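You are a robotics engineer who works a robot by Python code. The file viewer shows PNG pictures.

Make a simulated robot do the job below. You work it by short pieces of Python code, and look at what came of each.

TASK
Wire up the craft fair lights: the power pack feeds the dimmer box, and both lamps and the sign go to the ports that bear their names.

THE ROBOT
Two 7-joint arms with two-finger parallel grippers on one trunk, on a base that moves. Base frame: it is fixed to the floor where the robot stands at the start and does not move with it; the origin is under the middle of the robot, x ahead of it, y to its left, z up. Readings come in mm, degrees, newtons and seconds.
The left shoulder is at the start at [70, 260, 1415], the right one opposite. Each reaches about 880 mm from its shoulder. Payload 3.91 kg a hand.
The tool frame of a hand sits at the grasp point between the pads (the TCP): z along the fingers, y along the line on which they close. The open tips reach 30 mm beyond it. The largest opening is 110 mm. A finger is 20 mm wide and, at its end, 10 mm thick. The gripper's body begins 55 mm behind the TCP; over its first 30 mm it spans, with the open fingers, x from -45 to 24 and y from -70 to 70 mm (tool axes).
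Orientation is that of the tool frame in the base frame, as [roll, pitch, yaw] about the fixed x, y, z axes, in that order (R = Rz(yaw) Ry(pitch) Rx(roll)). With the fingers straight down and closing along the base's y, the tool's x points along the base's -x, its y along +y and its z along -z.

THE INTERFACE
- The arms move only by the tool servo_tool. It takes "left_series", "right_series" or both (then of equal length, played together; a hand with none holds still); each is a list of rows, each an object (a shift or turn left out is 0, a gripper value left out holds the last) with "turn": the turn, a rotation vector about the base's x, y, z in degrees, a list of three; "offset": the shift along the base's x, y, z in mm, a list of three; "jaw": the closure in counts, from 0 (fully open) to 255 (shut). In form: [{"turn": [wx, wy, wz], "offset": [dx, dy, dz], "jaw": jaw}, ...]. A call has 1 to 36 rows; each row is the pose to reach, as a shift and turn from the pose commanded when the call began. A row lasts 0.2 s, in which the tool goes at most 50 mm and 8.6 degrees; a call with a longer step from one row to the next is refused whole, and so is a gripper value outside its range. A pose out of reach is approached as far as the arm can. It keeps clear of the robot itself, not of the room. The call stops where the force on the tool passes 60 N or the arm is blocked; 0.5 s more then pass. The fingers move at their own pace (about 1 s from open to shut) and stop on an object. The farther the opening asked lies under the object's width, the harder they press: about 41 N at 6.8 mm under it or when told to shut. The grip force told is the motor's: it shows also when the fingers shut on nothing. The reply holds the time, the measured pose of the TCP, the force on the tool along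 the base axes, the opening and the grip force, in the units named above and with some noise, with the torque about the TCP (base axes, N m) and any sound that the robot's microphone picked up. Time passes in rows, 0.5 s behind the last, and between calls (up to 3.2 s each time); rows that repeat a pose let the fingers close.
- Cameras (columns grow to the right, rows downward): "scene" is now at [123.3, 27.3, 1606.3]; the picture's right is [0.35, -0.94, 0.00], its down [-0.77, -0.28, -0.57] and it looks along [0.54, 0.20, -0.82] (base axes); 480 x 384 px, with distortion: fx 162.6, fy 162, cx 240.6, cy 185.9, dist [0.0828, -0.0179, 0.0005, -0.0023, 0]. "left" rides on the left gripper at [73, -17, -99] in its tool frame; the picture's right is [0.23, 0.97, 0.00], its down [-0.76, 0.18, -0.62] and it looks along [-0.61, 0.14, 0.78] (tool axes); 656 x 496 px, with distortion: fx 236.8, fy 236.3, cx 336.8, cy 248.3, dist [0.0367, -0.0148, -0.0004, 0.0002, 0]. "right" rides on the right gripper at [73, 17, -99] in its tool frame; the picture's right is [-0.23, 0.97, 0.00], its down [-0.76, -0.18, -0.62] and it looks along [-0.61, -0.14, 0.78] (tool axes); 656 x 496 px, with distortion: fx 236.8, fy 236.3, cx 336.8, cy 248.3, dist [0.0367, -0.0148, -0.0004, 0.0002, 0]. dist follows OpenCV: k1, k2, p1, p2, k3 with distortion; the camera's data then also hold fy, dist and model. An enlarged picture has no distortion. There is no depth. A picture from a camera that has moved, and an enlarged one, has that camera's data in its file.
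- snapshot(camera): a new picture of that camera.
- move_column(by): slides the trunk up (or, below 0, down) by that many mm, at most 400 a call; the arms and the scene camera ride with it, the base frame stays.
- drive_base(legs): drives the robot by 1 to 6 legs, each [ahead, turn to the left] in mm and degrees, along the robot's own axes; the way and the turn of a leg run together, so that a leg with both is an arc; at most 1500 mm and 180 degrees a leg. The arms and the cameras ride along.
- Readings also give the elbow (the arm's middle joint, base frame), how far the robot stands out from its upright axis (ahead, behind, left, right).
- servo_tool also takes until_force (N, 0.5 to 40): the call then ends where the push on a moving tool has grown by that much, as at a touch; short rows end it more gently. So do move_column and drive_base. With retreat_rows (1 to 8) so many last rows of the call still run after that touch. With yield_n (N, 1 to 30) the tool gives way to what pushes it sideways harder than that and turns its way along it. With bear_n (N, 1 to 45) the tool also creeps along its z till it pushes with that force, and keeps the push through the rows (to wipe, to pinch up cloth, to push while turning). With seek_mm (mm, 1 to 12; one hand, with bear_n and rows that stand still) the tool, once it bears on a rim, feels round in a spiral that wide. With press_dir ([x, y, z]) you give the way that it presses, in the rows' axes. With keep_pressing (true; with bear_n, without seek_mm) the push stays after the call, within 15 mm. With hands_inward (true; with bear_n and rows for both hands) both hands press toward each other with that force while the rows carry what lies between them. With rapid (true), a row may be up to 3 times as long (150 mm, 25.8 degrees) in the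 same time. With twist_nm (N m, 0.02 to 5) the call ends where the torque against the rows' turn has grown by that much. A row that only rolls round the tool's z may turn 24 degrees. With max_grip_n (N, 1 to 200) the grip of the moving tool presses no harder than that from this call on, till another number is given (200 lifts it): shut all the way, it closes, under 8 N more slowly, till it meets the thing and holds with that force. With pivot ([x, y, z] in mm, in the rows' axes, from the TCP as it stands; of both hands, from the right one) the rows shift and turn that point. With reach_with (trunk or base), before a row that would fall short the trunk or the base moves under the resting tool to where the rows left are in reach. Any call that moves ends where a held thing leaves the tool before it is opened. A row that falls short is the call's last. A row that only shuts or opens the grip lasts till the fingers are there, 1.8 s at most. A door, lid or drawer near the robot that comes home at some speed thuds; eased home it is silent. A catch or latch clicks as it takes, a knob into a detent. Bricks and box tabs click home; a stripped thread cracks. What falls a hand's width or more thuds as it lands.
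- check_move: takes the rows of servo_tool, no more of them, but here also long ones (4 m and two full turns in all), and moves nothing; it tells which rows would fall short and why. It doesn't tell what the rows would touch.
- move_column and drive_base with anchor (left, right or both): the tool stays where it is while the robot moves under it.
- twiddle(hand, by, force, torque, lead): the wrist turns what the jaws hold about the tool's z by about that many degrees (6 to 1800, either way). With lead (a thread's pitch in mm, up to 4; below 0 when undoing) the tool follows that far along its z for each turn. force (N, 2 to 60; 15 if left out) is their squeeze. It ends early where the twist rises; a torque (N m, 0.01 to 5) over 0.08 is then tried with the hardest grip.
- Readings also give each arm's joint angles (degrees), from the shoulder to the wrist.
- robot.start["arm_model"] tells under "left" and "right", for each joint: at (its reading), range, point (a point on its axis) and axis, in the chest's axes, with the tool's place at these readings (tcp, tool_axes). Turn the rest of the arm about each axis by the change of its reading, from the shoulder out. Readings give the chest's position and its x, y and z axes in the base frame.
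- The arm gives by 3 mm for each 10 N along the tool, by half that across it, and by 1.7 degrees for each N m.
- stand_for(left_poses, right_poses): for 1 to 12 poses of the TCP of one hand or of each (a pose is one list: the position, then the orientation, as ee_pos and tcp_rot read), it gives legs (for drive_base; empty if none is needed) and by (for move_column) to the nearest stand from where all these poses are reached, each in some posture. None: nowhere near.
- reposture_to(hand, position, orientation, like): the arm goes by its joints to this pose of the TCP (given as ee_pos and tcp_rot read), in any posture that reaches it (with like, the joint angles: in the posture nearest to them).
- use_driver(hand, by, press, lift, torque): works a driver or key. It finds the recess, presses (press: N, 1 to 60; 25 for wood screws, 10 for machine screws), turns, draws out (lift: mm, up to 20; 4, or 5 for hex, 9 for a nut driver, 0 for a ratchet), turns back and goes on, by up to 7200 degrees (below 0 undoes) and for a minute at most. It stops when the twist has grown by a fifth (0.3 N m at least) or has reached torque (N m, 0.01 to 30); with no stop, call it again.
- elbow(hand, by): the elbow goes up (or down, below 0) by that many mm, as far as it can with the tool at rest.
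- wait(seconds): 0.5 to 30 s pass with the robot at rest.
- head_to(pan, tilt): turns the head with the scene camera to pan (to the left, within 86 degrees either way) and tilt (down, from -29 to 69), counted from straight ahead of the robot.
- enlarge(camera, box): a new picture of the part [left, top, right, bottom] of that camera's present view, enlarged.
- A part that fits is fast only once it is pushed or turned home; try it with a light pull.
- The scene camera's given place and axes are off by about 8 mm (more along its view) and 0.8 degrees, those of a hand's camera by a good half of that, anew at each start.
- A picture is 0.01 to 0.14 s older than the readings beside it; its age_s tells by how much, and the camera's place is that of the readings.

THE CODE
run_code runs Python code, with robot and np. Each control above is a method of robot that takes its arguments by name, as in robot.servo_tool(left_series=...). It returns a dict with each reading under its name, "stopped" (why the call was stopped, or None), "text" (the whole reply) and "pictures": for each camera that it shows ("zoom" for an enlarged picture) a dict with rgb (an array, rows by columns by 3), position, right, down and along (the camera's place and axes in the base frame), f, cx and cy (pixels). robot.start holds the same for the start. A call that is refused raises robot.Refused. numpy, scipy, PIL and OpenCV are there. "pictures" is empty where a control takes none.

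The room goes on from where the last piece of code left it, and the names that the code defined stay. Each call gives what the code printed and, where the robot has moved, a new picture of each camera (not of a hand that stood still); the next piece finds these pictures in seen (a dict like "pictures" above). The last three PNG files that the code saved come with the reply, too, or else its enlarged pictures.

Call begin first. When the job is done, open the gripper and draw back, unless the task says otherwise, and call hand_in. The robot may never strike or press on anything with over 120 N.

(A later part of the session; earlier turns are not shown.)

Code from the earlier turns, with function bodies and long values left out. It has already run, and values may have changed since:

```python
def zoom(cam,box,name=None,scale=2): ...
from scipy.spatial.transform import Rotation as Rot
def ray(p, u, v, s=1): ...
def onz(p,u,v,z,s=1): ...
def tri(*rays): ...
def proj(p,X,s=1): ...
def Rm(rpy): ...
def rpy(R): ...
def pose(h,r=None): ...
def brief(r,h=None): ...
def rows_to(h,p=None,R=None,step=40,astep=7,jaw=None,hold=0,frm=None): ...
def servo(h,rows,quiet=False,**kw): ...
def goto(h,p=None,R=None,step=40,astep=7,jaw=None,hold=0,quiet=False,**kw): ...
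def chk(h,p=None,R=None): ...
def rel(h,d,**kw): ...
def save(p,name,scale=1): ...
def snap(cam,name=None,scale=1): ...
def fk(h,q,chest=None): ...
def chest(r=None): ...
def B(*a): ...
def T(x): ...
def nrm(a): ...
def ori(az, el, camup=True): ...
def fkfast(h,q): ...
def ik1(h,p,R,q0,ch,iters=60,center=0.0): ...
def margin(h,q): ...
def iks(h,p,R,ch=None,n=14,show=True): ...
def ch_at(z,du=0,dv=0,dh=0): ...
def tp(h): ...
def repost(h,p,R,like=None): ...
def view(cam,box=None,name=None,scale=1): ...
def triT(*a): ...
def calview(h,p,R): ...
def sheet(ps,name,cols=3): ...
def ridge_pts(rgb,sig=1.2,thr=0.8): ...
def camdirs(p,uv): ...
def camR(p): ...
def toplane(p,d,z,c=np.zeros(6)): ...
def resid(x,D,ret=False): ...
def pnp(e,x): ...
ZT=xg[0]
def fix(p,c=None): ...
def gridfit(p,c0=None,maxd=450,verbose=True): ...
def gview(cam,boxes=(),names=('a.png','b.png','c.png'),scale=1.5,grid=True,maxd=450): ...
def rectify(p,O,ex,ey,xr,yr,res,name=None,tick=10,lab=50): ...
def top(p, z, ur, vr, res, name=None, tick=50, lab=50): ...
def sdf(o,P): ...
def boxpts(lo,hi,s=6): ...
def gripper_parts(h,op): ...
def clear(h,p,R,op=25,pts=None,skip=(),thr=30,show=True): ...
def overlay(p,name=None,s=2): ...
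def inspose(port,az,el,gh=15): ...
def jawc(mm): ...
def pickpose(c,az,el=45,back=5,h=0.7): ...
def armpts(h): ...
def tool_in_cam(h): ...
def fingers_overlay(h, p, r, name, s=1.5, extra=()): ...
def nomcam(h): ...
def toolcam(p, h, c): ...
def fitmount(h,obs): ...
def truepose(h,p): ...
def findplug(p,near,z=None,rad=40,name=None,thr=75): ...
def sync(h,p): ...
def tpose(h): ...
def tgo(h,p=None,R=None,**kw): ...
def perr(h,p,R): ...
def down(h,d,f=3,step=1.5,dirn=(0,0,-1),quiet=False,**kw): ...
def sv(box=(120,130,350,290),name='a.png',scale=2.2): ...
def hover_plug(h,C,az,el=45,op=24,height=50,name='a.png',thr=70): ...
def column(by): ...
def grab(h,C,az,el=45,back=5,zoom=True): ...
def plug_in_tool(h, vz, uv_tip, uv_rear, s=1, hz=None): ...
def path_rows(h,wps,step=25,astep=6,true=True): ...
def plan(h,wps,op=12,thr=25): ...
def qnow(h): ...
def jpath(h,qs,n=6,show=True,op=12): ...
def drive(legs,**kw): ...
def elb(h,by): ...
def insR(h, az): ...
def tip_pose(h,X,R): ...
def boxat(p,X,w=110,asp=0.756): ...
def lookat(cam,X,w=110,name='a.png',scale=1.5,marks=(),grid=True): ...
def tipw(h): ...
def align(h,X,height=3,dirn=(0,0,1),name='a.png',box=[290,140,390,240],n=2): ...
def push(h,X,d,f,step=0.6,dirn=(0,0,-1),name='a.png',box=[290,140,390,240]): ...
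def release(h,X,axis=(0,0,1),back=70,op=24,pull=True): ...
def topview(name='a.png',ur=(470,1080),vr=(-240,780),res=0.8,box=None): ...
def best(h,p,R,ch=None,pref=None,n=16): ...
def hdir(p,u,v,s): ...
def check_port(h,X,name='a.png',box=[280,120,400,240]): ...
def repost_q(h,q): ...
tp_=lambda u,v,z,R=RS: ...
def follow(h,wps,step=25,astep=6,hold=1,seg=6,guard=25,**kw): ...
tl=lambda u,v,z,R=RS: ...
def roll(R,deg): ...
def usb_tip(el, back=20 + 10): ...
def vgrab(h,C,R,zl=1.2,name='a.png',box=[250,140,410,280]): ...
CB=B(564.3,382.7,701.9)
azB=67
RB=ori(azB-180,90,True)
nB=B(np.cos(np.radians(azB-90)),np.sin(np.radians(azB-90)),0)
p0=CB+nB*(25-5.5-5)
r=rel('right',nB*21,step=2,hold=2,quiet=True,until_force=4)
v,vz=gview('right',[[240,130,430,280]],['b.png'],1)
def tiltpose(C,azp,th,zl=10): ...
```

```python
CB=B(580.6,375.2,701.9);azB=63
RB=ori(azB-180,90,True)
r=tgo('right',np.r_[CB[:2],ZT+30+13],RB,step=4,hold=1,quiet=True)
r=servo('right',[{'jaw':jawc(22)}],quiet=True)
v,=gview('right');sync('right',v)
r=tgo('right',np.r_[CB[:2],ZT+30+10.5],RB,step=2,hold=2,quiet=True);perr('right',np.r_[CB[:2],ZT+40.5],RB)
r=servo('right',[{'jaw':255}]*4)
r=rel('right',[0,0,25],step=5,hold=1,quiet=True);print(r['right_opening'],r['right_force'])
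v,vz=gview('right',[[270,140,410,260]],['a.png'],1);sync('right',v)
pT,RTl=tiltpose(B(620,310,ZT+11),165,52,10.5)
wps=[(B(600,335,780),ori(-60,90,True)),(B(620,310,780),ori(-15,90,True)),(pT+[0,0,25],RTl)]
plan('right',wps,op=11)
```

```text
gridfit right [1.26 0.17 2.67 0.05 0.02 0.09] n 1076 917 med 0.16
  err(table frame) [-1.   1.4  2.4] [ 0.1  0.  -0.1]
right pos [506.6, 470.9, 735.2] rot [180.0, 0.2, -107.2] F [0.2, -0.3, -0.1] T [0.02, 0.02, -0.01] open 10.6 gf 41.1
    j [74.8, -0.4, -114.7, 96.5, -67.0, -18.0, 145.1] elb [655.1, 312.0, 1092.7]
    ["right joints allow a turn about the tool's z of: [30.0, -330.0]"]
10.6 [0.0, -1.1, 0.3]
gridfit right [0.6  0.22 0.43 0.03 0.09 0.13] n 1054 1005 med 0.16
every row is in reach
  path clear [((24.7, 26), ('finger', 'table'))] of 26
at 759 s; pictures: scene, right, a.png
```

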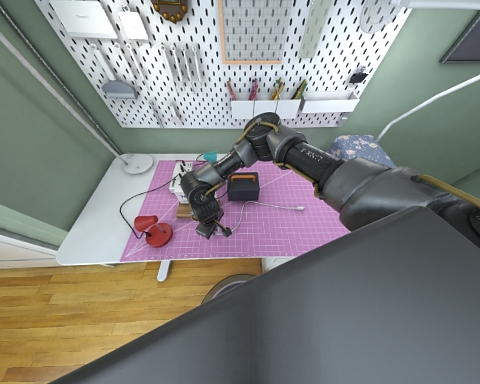

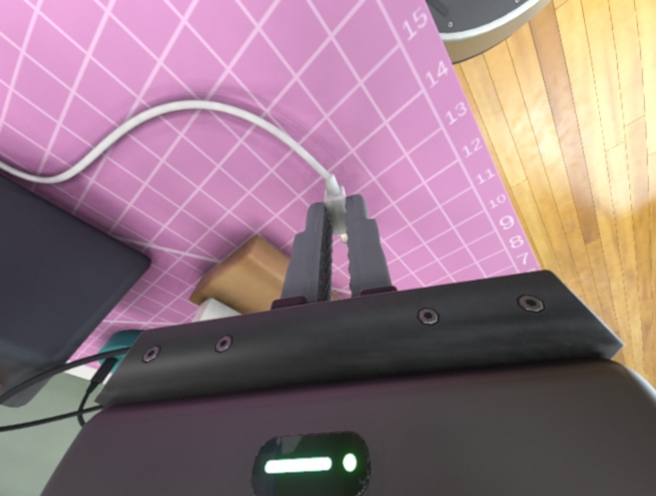

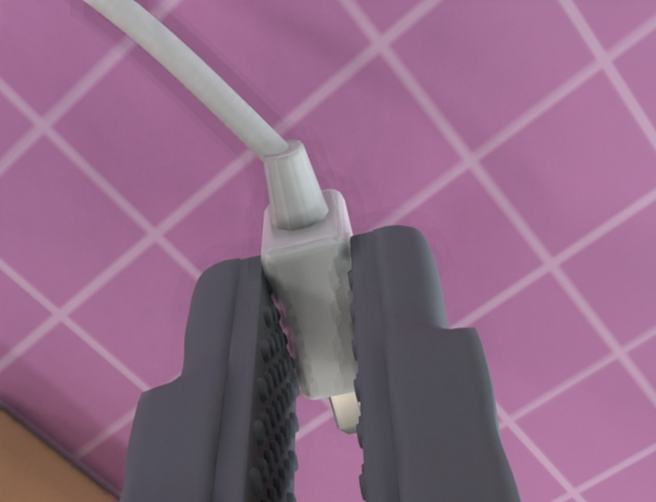

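```python
pT,RTl=tiltpose(B(575,365,ZT+11),150,52,10.5)
best('right',pT,RTl,chest())
wps=[(B(575,365,770),ori(-70,90,True)),(B(575,365,770),ori(-30,90,True)),(pT+[0,0,25],RTl)]
plan('right',wps+[(pT,RTl)],op=11)
```

```text
best margin 28 [  1.  26. -63. 116.  18. -45. -76.] elbow [443. -91. 852.]
every row is in reach
  path clear [((-0.3, 25), ('finger', 'table')), ((18.7, 25), ('palm', 'table'))] of 25
at 759 s; pictures: scene
```

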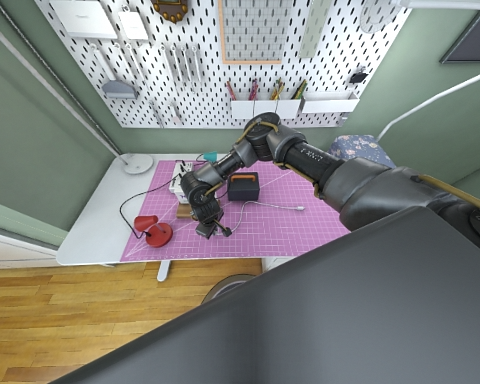

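```python
ok=follow('right',wps,step=15,astep=5,hold=2)
v,vz=gview('right',[[270,140,410,260]],['a.png'],1);sync('right',v)
clear('right',*tpose('right'),op=11,pts=np.array(armpts('right')),thr=70)
```

```text
right [575. 364. 770.] err 0.6 0.2 F [0.0, 0.1, -0.4] op 10.6 j [82, -1, -119, 105, -64, -15, 106] elb [ 711.  202. 1138.] cz 1203.9
right [575. 365. 771.] err 0.9 0.4 F [-0.6, 0.7, -0.3] op 10.6 j [86, -3, -123, 106, -59, -13, 68] elb [ 710.  212. 1157.] cz 1202.5
right [563. 342. 747.] err 2.1 0.4 F [-0.3, 0.7, -0.6] op 10.6 j [53, 18, -144, 118, 73, -58, -52] elb [667.  46. 967.] cz 1207.1
gridfit right [ 0.03 -0.06  2.37  0.05  0.07 -0.06] n 603 585 med 0.15
   clear [(23.2, 'finger', 'table'), (41.9, 'palm', 'table')]
at 768 s; pictures: scene, right, a.png
```

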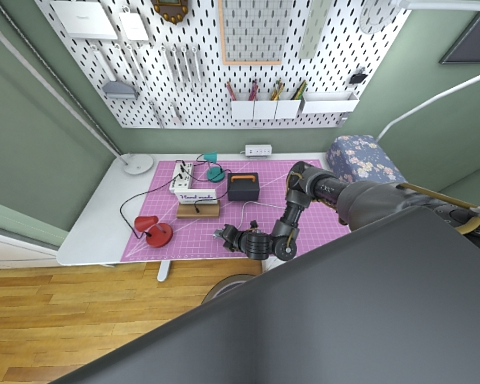

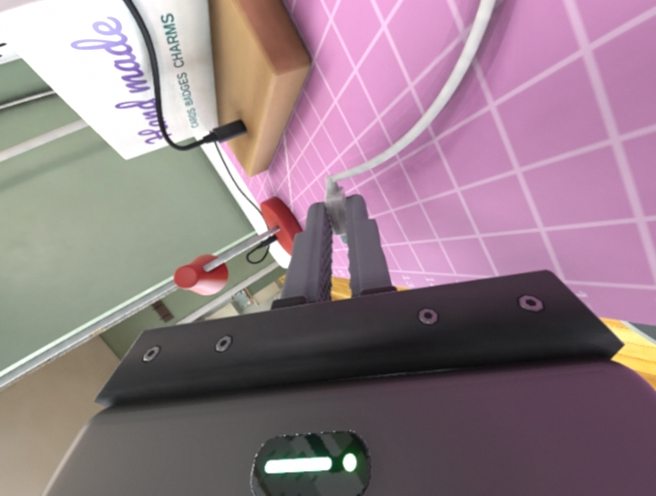

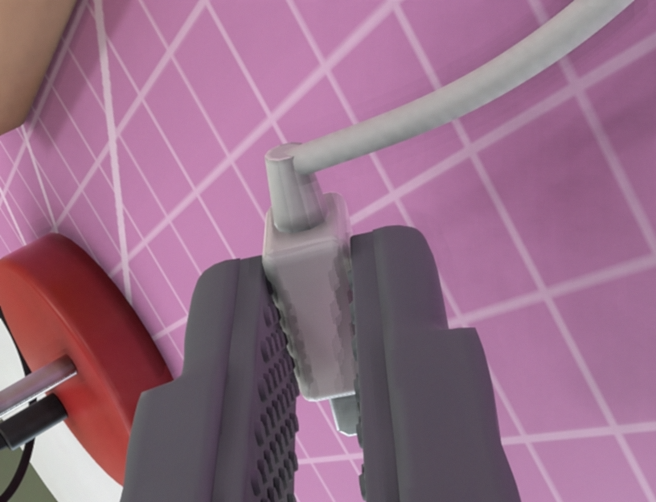

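```python
r=rel('right',[0,0,-15],step=4,hold=1,quiet=True,until_force=3)
r=down('right',13,3,0.7,quiet=True);print(bool(r['stopped']),r['right_force'],T(tpose('right')[0]),qnow('right'))
r=servo('right',[{'offset':[0,0,1.5]},{'offset':[0,0,3.5]},{'offset':[0,0,3.5],'jaw':jawc(18)},{'offset':[0,0,3.5]}],quiet=True)
v,vz=gview('right',[[270,140,410,260]],['a.png'],1);sync('right',v)
P,R=tpose('right');d=-R[:,2].copy();d[2]=0;d=nrm(d)
r=rel('right',d*16+[0,0,1],step=2,hold=2,quiet=True,until_force=4);print(r['stopped'],r['right_force'],qnow('right'))
v,vz=gview('right',[[270,120,410,240]],['b.png'],1);sync('right',v)
```

```text
True [0.3, -0.3, 0.6] [561.63 342.35 725.23] [  39.2   27.  -120.7  114.5   52.8  -50.9  -55.6]
gridfit right [-0.45 -0.26  2.31  0.1  -0.04 -0.14] n 549 574 med 0.15
None [-0.2, -0.2, 0.8] [  37.4   28.5 -120.8  117.1   56.5  -50.3  -60.5]
gridfit right [-0.48 -0.36  1.48  0.11 -0.01 -0.22] n 565 580 med 0.15
at 777 s; pictures: scene, right, a.png, b.png
```

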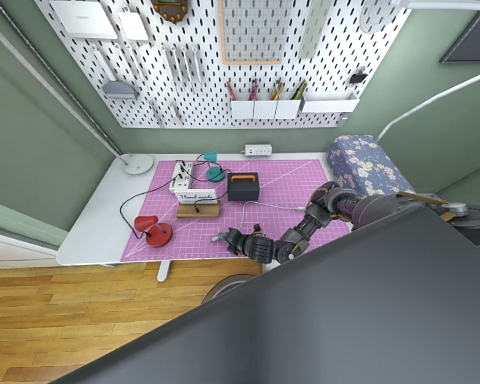

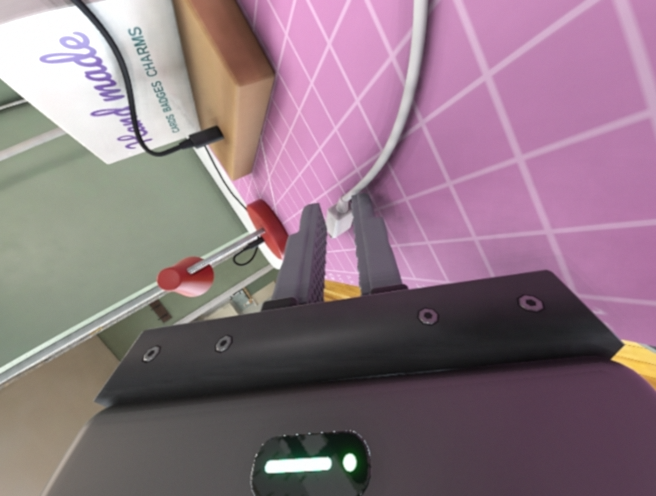

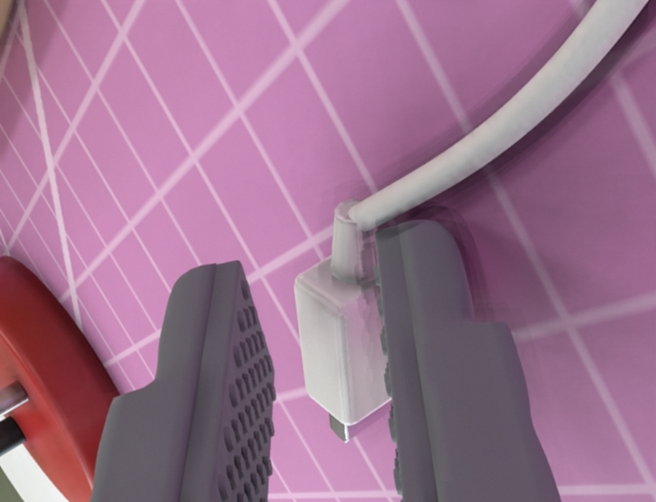

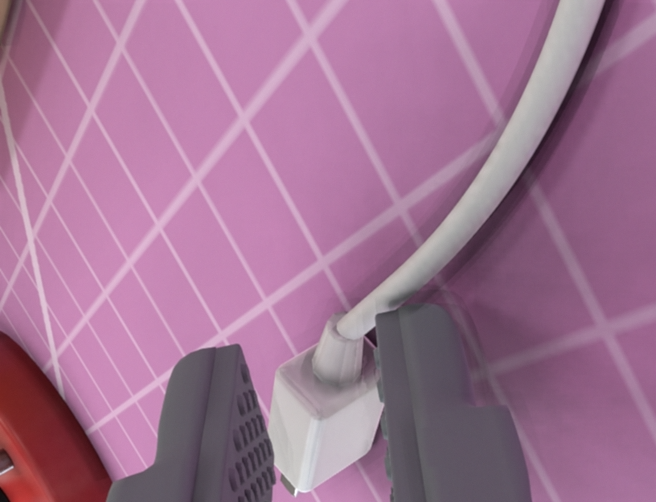

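```python
P,R=tpose('right')
r=rel('right',-R[:,2]*20,step=4,hold=1,quiet=True,until_force=4);print(r['stopped'],qnow('right'))
wps=[(tpose('right')[0]+[0,0,25],R),(B(572,360,785),ori(-40,90,True))]
plan('right',wps,op=18)
```

```text
None [  35.3   30.  -120.4  121.2   61.1  -50.3  -67.4]
right hand would fall short: row 6 (row 6: joint 6 at its end (1 is at the shoulder); short by 7.0 mm and 6.0 degrees; another posture of the arm reaches the last pose; with reach_with the robot looks for a place from which the rows are in reach)
  path clear [] of 10
at 778 s; pictures: scene, right
```

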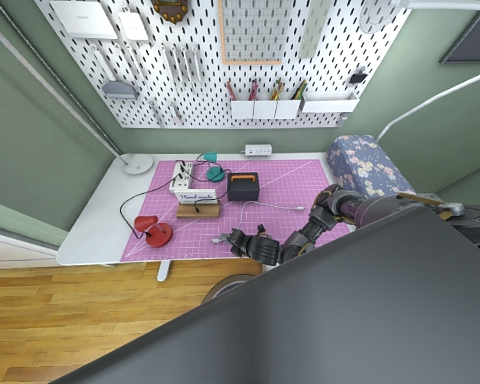

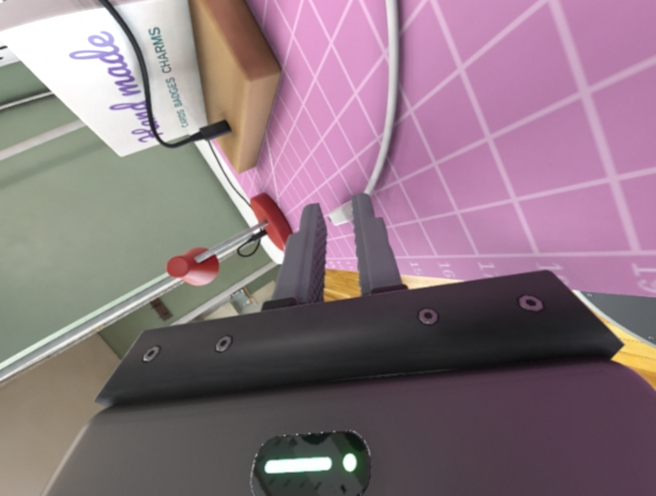

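```python
v,vz=gview('right',[[280,160,400,260]],['a.png'],1);sync('right',v)
P,R=tpose('right')
plan('right',[(P+[0,0,70],R)],op=18)
qU=best('right',B(572,360,820),ori(-50,90,True),chest(),pref=np.array([82,-1,-115,105,-68,-15,90]))
_=jpath('right',[qU],8,op=18)
```

```text
gridfit right [ 0.55  0.25  1.59 -0.04 -0.06 -0.25] n 571 632 med 0.16
every row is in reach
  path clear [] of 3
  best margin 17 [  88.   -0. -115.  112.  -67.  -11.   92.] elbow [ 714.  201. 1181.]
[526. 379. 772.] az 73 el 31 plug dir [ 0.81  0.31 -0.49] elb [634. -18. 933.] []
[497. 424. 794.] az 86 el 29 plug dir [ 0.69  0.45 -0.57] elb [659.  18. 955.] []
[469. 447. 804.] az 99 el 30 plug dir [ 0.53  0.52 -0.67] elb [681.  53. 983.] []
[451. 451. 803.] az 110 el 35 plug dir [ 0.39  0.47 -0.79] elb [ 699.   86. 1016.] []
[451. 439. 795.] az 120 el 45 plug dir [ 0.32  0.3  -0.9 ] elb [ 712.  118. 1053.] []
[473. 417. 789.] az 128 el 58 plug dir [ 0.33  0.04 -0.94] elb [ 719.  148. 1094.] []
[515. 389. 795.] az 134 el 73 plug dir [ 0.4  -0.26 -0.88] elb [ 720.  175. 1137.] []
[572. 360. 820.] az -27 el nan plug dir [ 0.45 -0.54 -0.71] elb [ 714.  201. 1181.] []
at 778 s; pictures: scene, a.png
```

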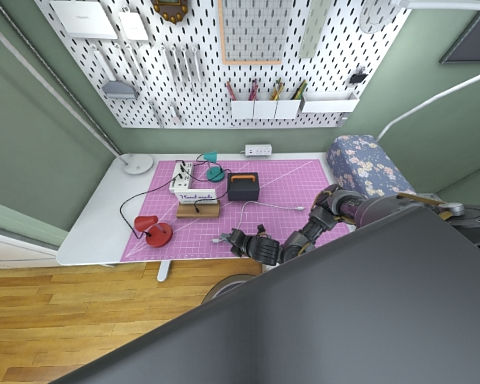

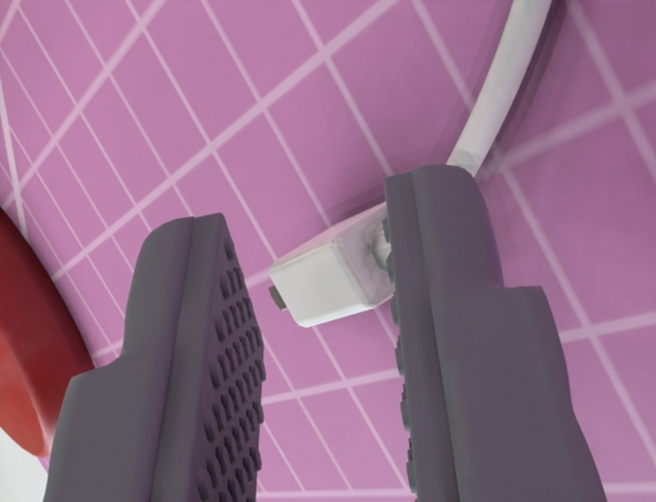

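```python
ok=follow('right',[(P+[0,0,70],R)])
qU=best('right',B(560,340,830),ori(-60,90,True),chest(),pref=np.array([82,-1,-115,105,-68,-15,90]))
_=jpath('right',[qU],6,op=18)
```

```text
right [544. 315. 812.] err 1.9 0.0 F [0.8, -0.1, -1.1] op 17.5 j [28, 30, -108, 135, 71, -58, -92] elb [576. -59. 900.] cz 1205.0
  best margin 17 [  90.    0. -116.  118.  -67.  -12.  106.] elbow [ 718.  196. 1191.]
[516. 404. 870.] az 75 el 24 plug dir [ 0.81  0.37 -0.45] elb [621. -11. 920.] []
[460. 454. 899.] az 93 el 19 plug dir [ 0.6   0.59 -0.54] elb [661.  37. 956.] []
[412. 462. 888.] az 111 el 24 plug dir [ 0.33  0.61 -0.72] elb [ 692.   83. 1003.] []
[406. 436. 850.] az 125 el 40 plug dir [ 0.2   0.33 -0.92] elb [ 713.  125. 1060.] []
[460. 391. 818.] az 135 el 63 plug dir [ 0.27 -0.15 -0.95] elb [ 722.  163. 1124.] []
[560. 340. 830.] az -41 el nan plug dir [ 0.35 -0.61 -0.71] elb [ 718.  196. 1191.] []
at 779 s; pictures: scene, right
```

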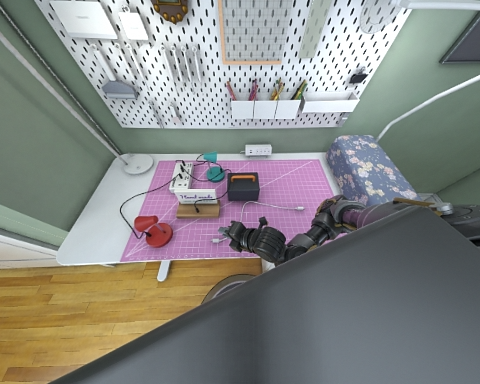

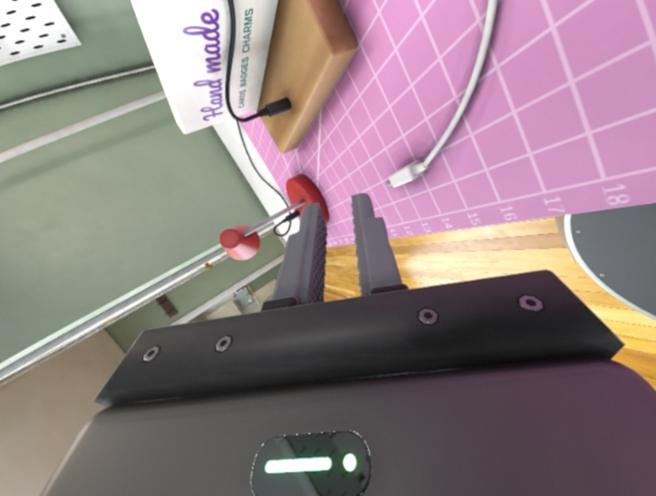

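```python
r=repost_q('right',qU)
v,=gview('right');sync('right',v)
z=lookat('right',B(560,345,702),w=90,name='a.png',scale=1)
top(z,ZT+17.5,(520,600),(305,385),0.12,'b.png',tick=10,lab=10)
```

```text
refused it found no way there; nothing moved
gridfit right [-1.86 -0.42  2.11 -0.12 -0.06 -0.06] n 533 511 med 0.17
gridfit right [-1.65 -0.32  2.12 -0.1  -0.08 -0.11] n 537 508 med 0.16
at 779 s; pictures: scene, a.png, b.png
```

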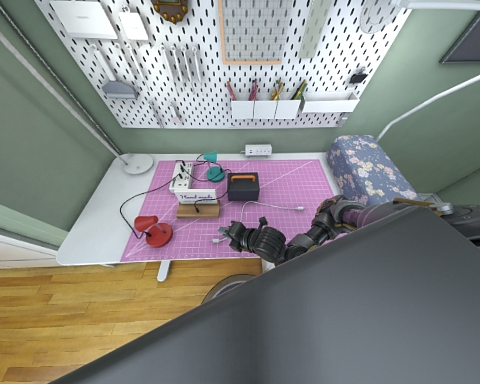

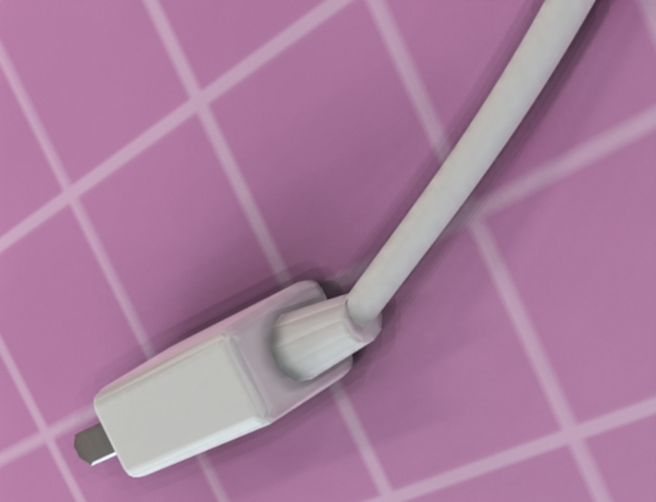

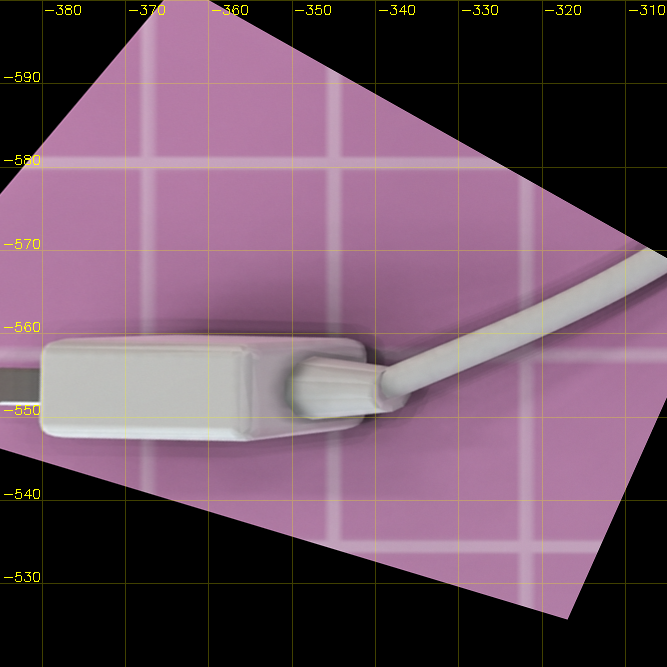

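```python
qm=np.array([55,20,-112,122,10,-35,0.])
_=jpath('right',[qm,qU],3,op=18)
r=repost_q('right',qm)
print(qnow('right'))
```

```text
[532. 390. 850.] az 71 el 26 plug dir [ 0.84  0.31 -0.45] elb [616. -24. 919.] []
[499. 440. 866.] az 85 el 21 plug dir [ 0.68  0.49 -0.54] elb [653.  12. 948.] []
[469. 459. 854.] az 100 el 25 plug dir [ 0.46  0.54 -0.71] elb [684.  45. 986.] []
[434. 445. 837.] az 119 el 38 plug dir [ 0.23  0.34 -0.91] elb [ 712.  101. 1045.] []
[466. 397. 813.] az 133 el 61 plug dir [ 0.24 -0.13 -0.96] elb [ 724.  152. 1115.] []
[560. 340. 830.] az -41 el nan plug dir [ 0.35 -0.61 -0.71] elb [ 718.  196. 1191.] []
right pos [382.9, 533.1, 853.6] rot [-120.8, 35.7, 0.8] F [0.2, 0.0, -0.2] T [-0.02, 0.0, -0.02] open 17.5 gf 0.1
    j [54.2, 20.5, -111.1, 122.0, 9.3, -34.7, -0.4] elb [664.7, 158.9, 984.6]
[  54.2   20.5 -111.1  122.     9.3  -34.7   -0.4]
at 782 s; pictures: scene, right
```

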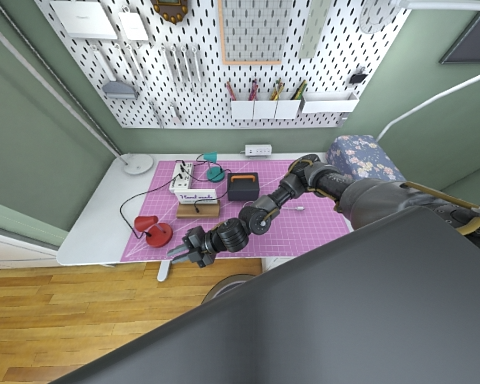

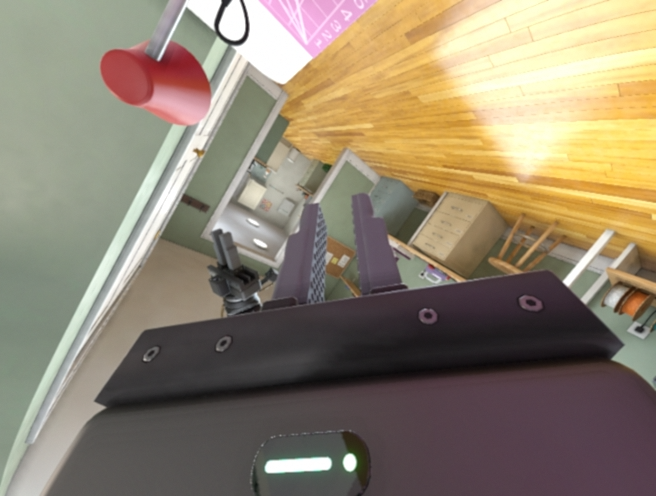

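```python
r=repost_q('right',qU)
if r is not None:
    CB=B(553,367.5,701.9);RB=ori(-90,90,True)
    plan('right',[(CB+[0,0,70],RB)],op=22)
    r=servo('right',[{'jaw':jawc(22)}],quiet=True)
    ok=follow('right',[(CB+[0,0,70],RB)],hold=2)
    v,vz=gview('right',[[270,130,410,250]],['a.png'],1);sync('right',v)
    top(vz,ZT+17.5,(520,600),(325,405),0.12,'b.png',tick=10,lab=10)
```

```text
right pos [492.8, 430.9, 830.3] rot [180.0, 0.0, -50.2] F [-0.6, 0.5, 0.3] T [0.0, 0.02, 0.03] open 17.5 gf 0.0
    j [89.2, 1.0, -114.9, 117.9, -68.0, -12.0, 106.3] elb [675.8, 318.6, 1187.3]
every row is in reach
  path clear [] of 4
right [555. 367. 773.] err 2.1 0.3 F [0.4, 0.8, 0.7] op 21.6 j [80, -2, -116, 106, -68, -16, 128] elb [ 700.  209. 1128.] cz 1205.1
gridfit right [1.81 1.29 0.55 0.03 0.06 0.14] n 922 705 med 0.17
at 786 s; pictures: scene, right, a.png, b.png
```

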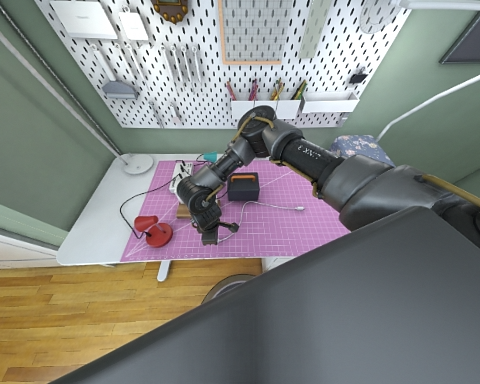

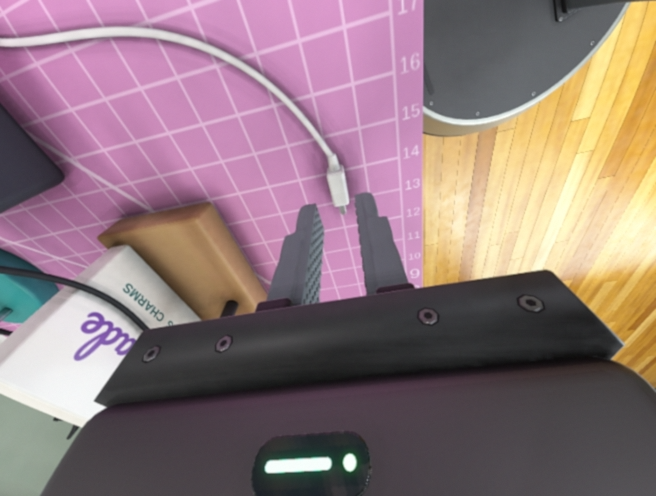

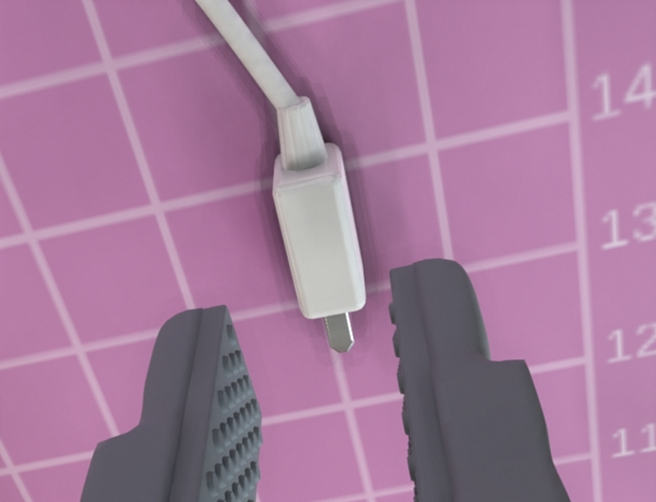

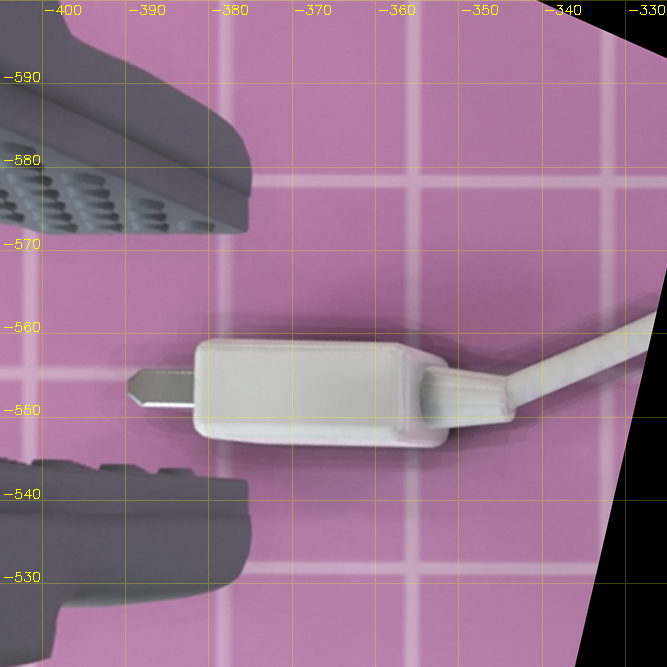

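```python
CB=B(553,368.7,701.9)
v,vz=vgrab('right',CB,RB,zl=11.5)
print(T(tpose('right')[0]))
zl=tpose('right')[0][2]-ZT-30
r=rel('right',[0,0,25],step=5,hold=1,quiet=True);print(r['right_opening'])
pT,RTl=tiltpose(B(590,350,ZT+10),160,54,zl)
wps=[(B(590,350,770),ori(-55,90,True)),(B(590,350,770),ori(-20,90,True)),(pT+[0,0,18],RTl)]
plan('right',wps+[(pT,RTl)],op=11)
```

```text
gridfit right [ 1.07 -0.67  1.68 -0.01  0.03  0.03] n 900 703 med 0.17
  err(table frame) [-0.9 -1.1 -0.1] [ 0.2 -0.1 -0.1]
down [-0.1, -0.2, -0.2]
  err(table frame) [ 0.3  0.2 -0.5] [ 0.2 -0.1 -0.1]
right pos [481.4, 459.5, 733.2] rot [-179.7, 0.3, -79.9] F [0.1, -0.1, 0.2] T [-0.01, 0.01, -0.01] open 10.4 gf 41.0
    j [75.6, -2.6, -118.0, 100.6, -65.4, -19.4, 123.9] elb [646.0, 325.9, 1098.7]
    ["right joints allow a turn about the tool's z of: [50.0, -310.0]"]
gridfit right [ 1.5   0.58  0.63 -0.05  0.1   0.01] n 873 674 med 0.17
[553.67 369.33 734.08]
10.4
every row is in reach
  path clear [((-1.2, 21), ('finger', 'table')), ((14.6, 21), ('palm', 'table'))] of 21
at 793 s; pictures: scene, right, a.png
```

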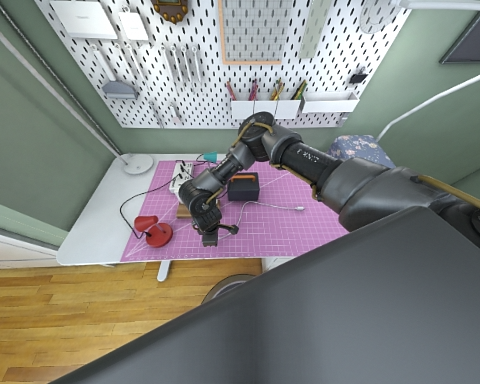

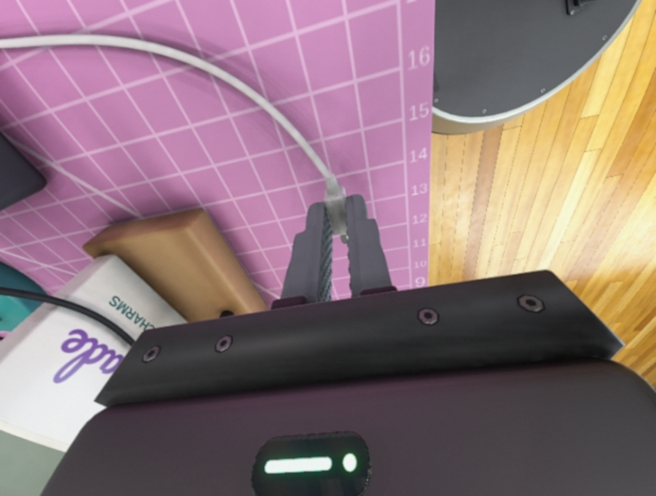

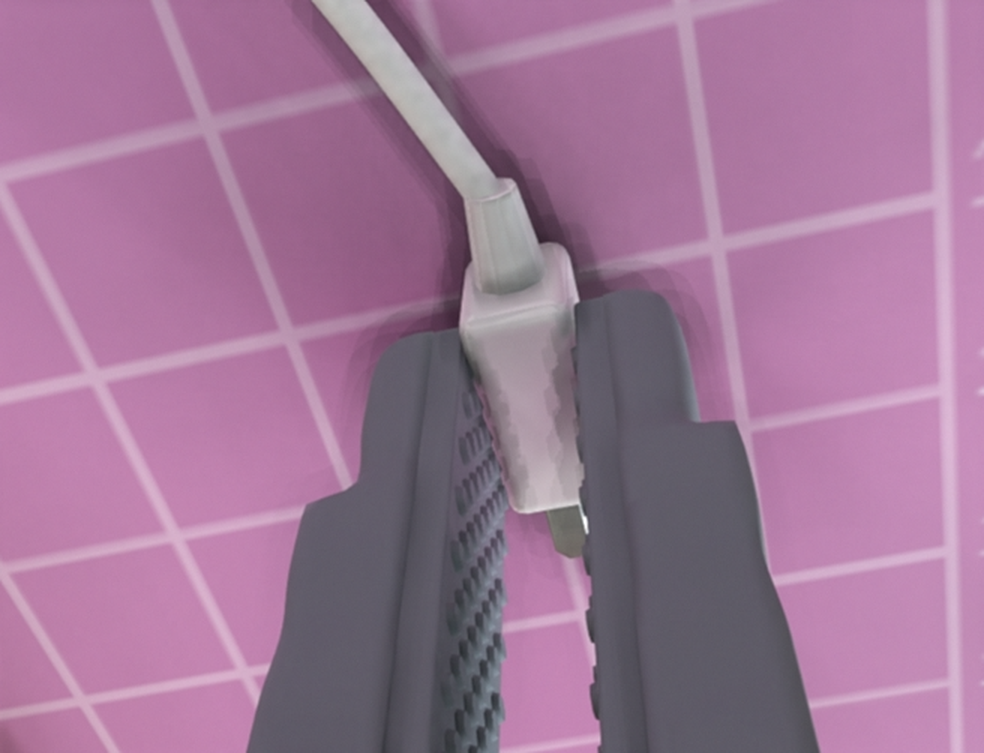

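```python
ok=follow('right',wps,step=15,astep=5,hold=2)
if ok:
    v,=gview('right');sync('right',v)
    r=tgo('right',pT+[0,0,5],RTl,step=4,hold=1,quiet=True,until_force=3)
    r=down('right',9,3,0.7,quiet=True);print(bool(r['stopped']),r['right_force'],T(tpose('right')[0]-pT),qnow('right'))
    for i in range(6):
        r=servo('right',[{'offset':[0,0,-0.6]}]*3,quiet=True);print(r['right_force'],T(tpose('right')[0]-pT))
        if r['right_force'][2]>2:break
    v,vz=gview('right',[[270,140,410,260]],['a.png'],1);sync('right',v)
```

```text
right [590. 351. 769.] err 1.6 0.4 F [-0.5, 0.3, -0.1] op 10.4 j [83, 1, -120, 105, -63, -14, 89] elb [ 715.  186. 1143.] cz 1205.1
right [590. 349. 770.] err 1.0 0.3 F [0.0, 0.0, 0.2] op 10.7 j [86, 0, -124, 106, -58, -14, 55] elb [ 718.  195. 1160.] cz 1204.9
right [580. 326. 740.] err 1.3 0.3 F [-0.5, 0.2, 0.2] op 10.9 j [47, 34, -123, 117, 38, -41, -47] elb [659. -60. 971.] cz 1204.6
gridfit right [-1.31 -0.15  1.78  0.1  -0.01 -0.24] n 660 586 med 0.15
True [0.4, -0.1, 0.7] [0.6  0.31 1.29] [  46.2   33.5 -122.8  113.8   36.7  -39.   -44.8]
[-0.6, 0.2, -0.1] [ 0.71 -0.21  1.89]
[0.5, -0.4, 3.2] [ 0.71 -0.21  1.79]
gridfit right [-0.63  0.22  2.93  0.1  -0.01 -0.17] n 625 592 med 0.14
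at 804 s; pictures: scene, right, a.png
```

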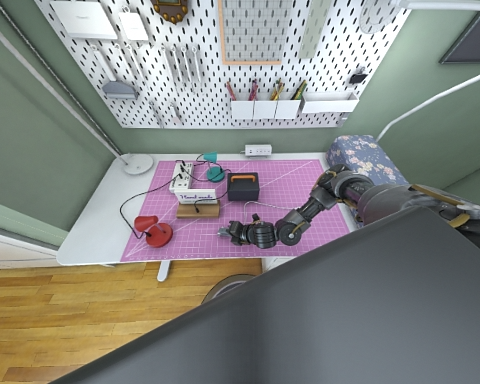

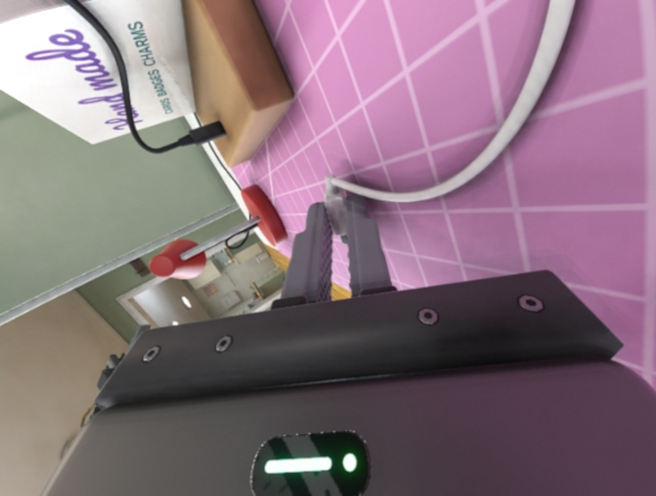

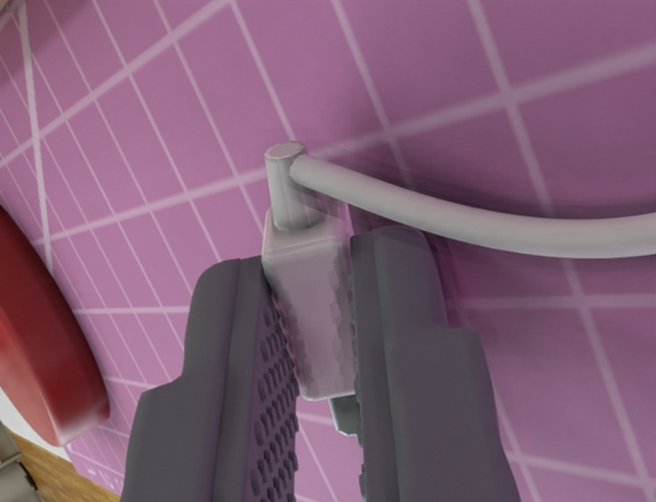

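```python
r=servo('right',[{'offset':[0,0,0.6],'jaw':jawc(14.5)},{'offset':[0,0,1.2]},{'offset':[0,0,1.2]},{'offset':[0,0,1.2]}],quiet=True);print(r['right_force'],r['right_opening'])
v,vz=gview('right',[[270,140,410,260]],['a.png'],1);sync('right',v)
```

```text
[-0.7, 0.5, 5.2] 13.7
gridfit right [-1.14 -0.46  2.    0.1  -0.04 -0.23] n 621 549 med 0.14
at 805 s; pictures: scene, right, a.png
```

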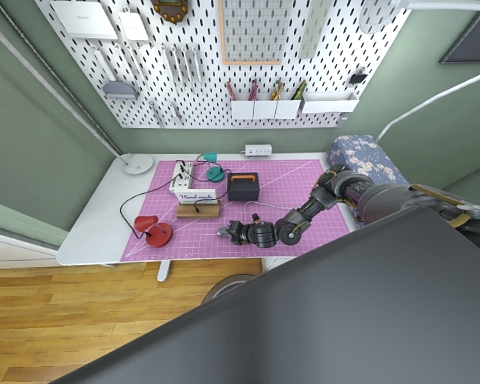

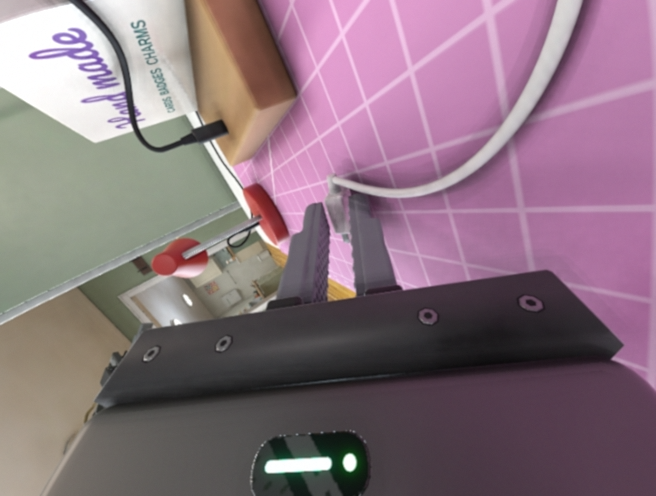

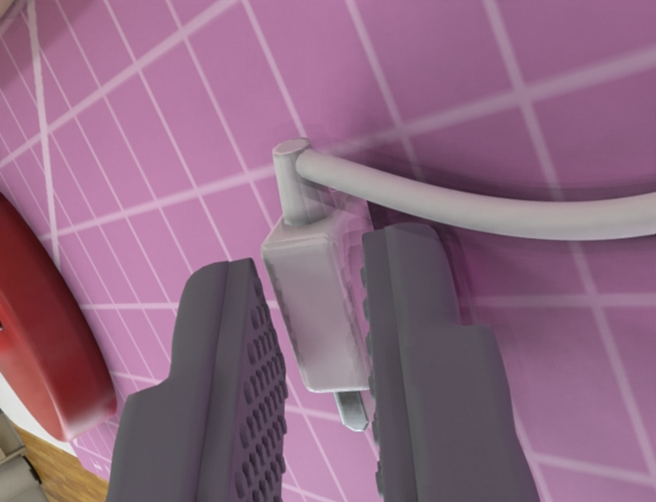

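```python
P,R=tpose('right');d=-R[:,2].copy();d[2]=0;d=nrm(d)
r=servo('right',[{'offset':[0,0,1.2]}]*2,quiet=True);print(r['right_force'])
r=rel('right',d*22,step=1.5,hold=2,quiet=True,until_force=6);print(r['stopped'],r['right_force'],qnow('right'))
v,vz=gview('right',[[270,130,410,250]],['a.png'],1);sync('right',v)
```

```text
[-0.3, 2.6, 3.7]
None [0.6, 0.5, 0.3] [  44.6   36.4 -123.3  116.    38.8  -37.3  -48.1]
gridfit right [ 0.25 -0.94  1.02  0.01  0.01 -0.13] n 661 658 med 0.15
at 809 s; pictures: scene, right, a.png
```

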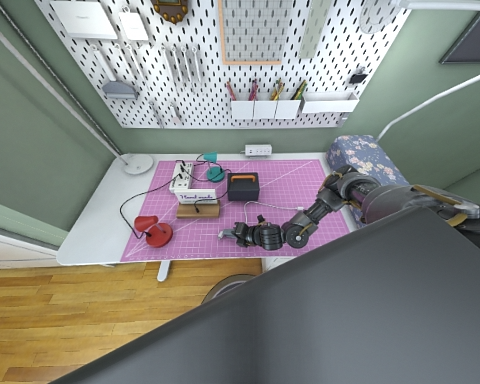

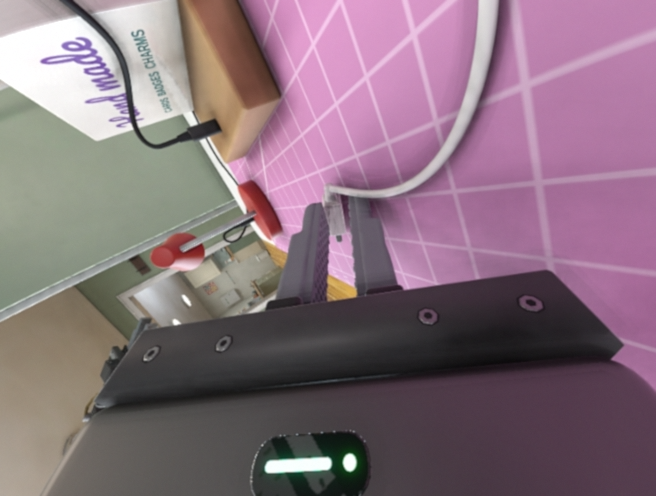

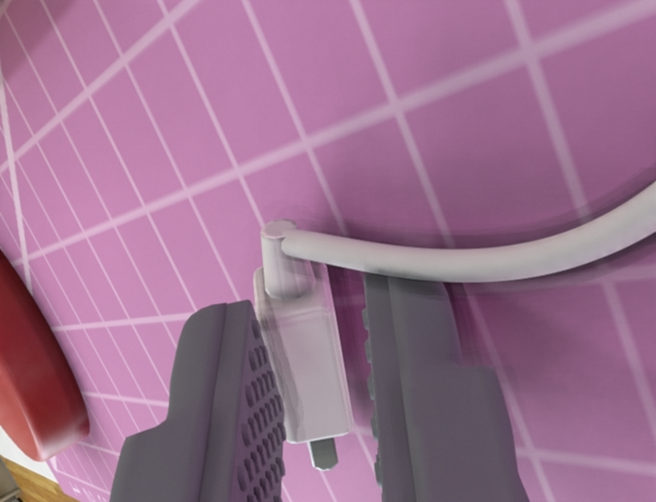

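```python
r=rel('right',d*10+[0,0,3],step=2,hold=1,quiet=True,until_force=6);print(r['stopped'],r['right_force'])
v,vz=gview('right',[[270,130,410,250]],['a.png'],1);sync('right',v)
r=rel('right',d*10+[0,0,35],step=4,hold=2,quiet=True,until_force=6);print(r['stopped'],r['right_force'],qnow('right'))
v,vz=gview('right',[[270,130,430,270]],['b.png'],1);sync('right',v);zB2=vz
```

```text
None [-0.3, -1.3, 0.7]
gridfit right [ 0.27 -0.91  1.78 -0.02 -0.1  -0.06] n 651 688 med 0.16
None [0.6, -0.1, 0.0] [  45.5   40.4 -123.8  124.7   41.3  -40.2  -53.6]
gridfit right [-1.06 -0.28  1.03  0.02 -0.06 -0.06] n 650 708 med 0.15
at 814 s; pictures: scene, right, a.png, b.png
```

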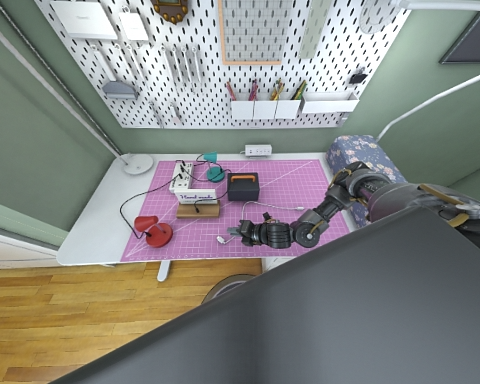

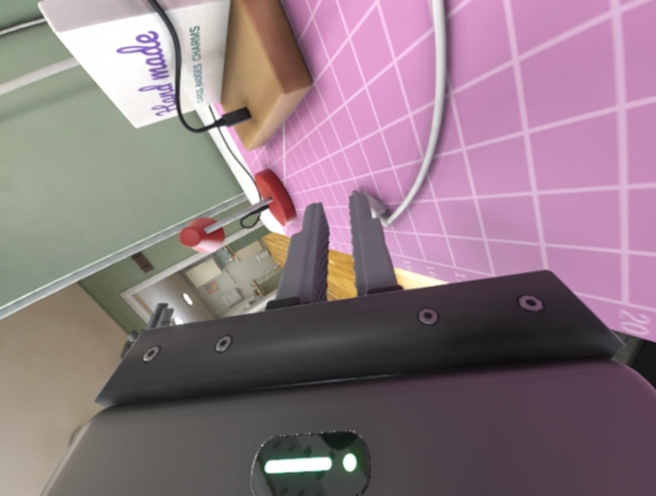

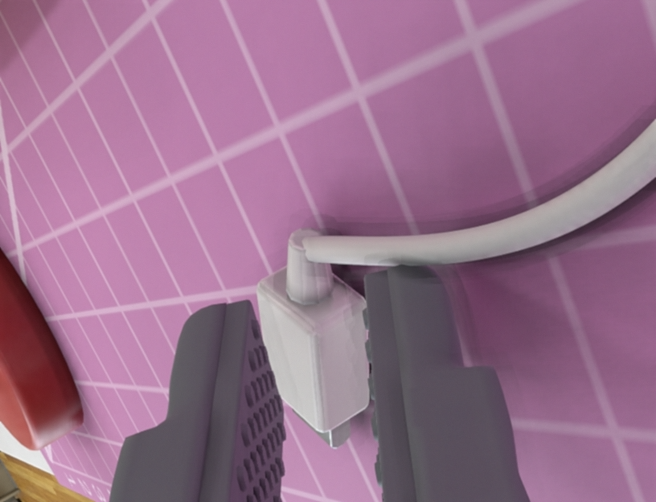

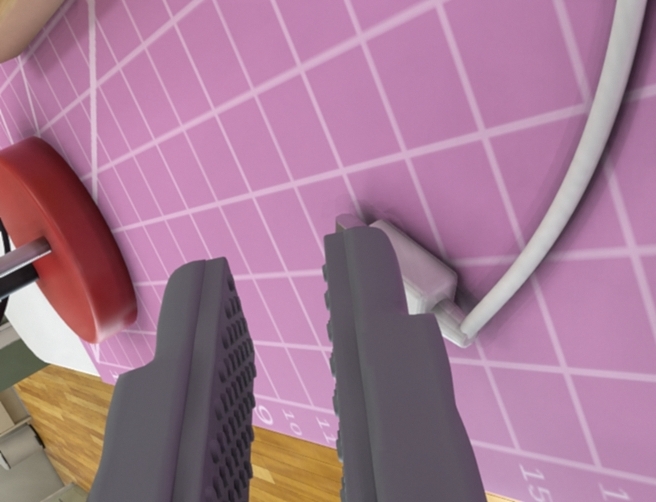

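```python
z=view('scene',[200,220,250,260],'a.png',1.5)
z=lookat('left',B(550,340,699),w=70,name='b.png',scale=1)
```

```text
gridfit left [ 2.01 -1.1  -1.1   0.11 -0.08 -0.01] n 117 143 med 0.16
at 814 s; pictures: a.png, b.png
```

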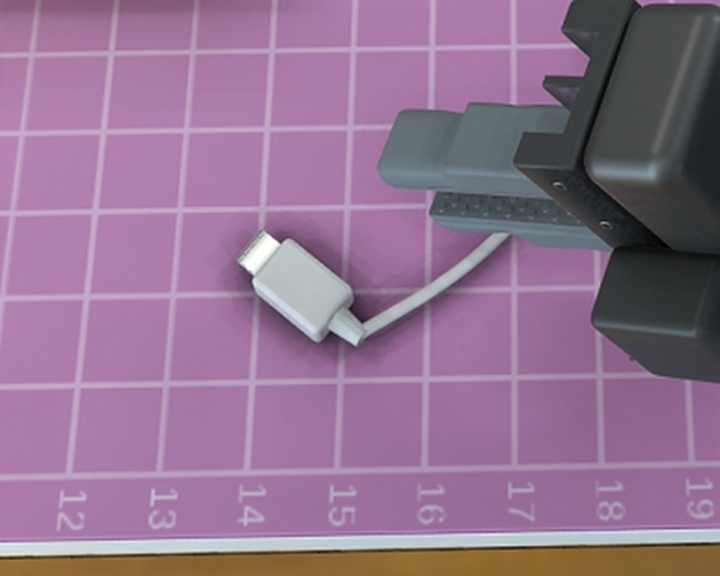

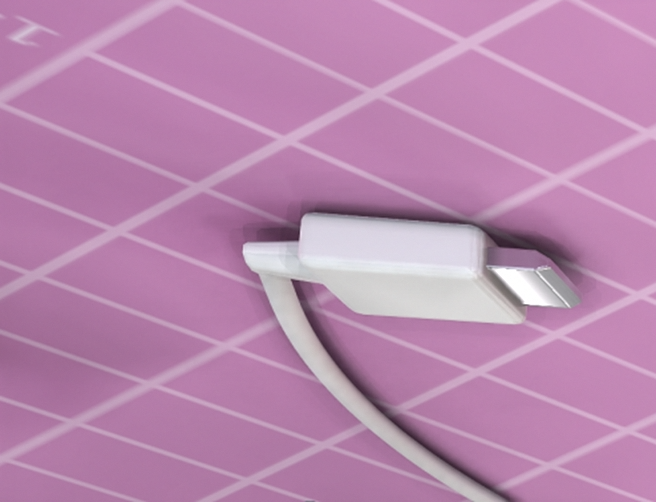

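```python
P,R=tpose('right')
wps=[(P+B(15,15,25),R),(B(600,330,810),ori(-15,90,True)),(B(555,350,800),ori(-70,90,True)),(B(548,350,780),ori(-126,90,True))]
plan('right',wps[:2],op=30);plan('right',wps,op=30)
```

```text
every row is in reach
  path clear [] of 11
every row is in reach
  path clear [] of 31
at 814 s; pictures: scene
```

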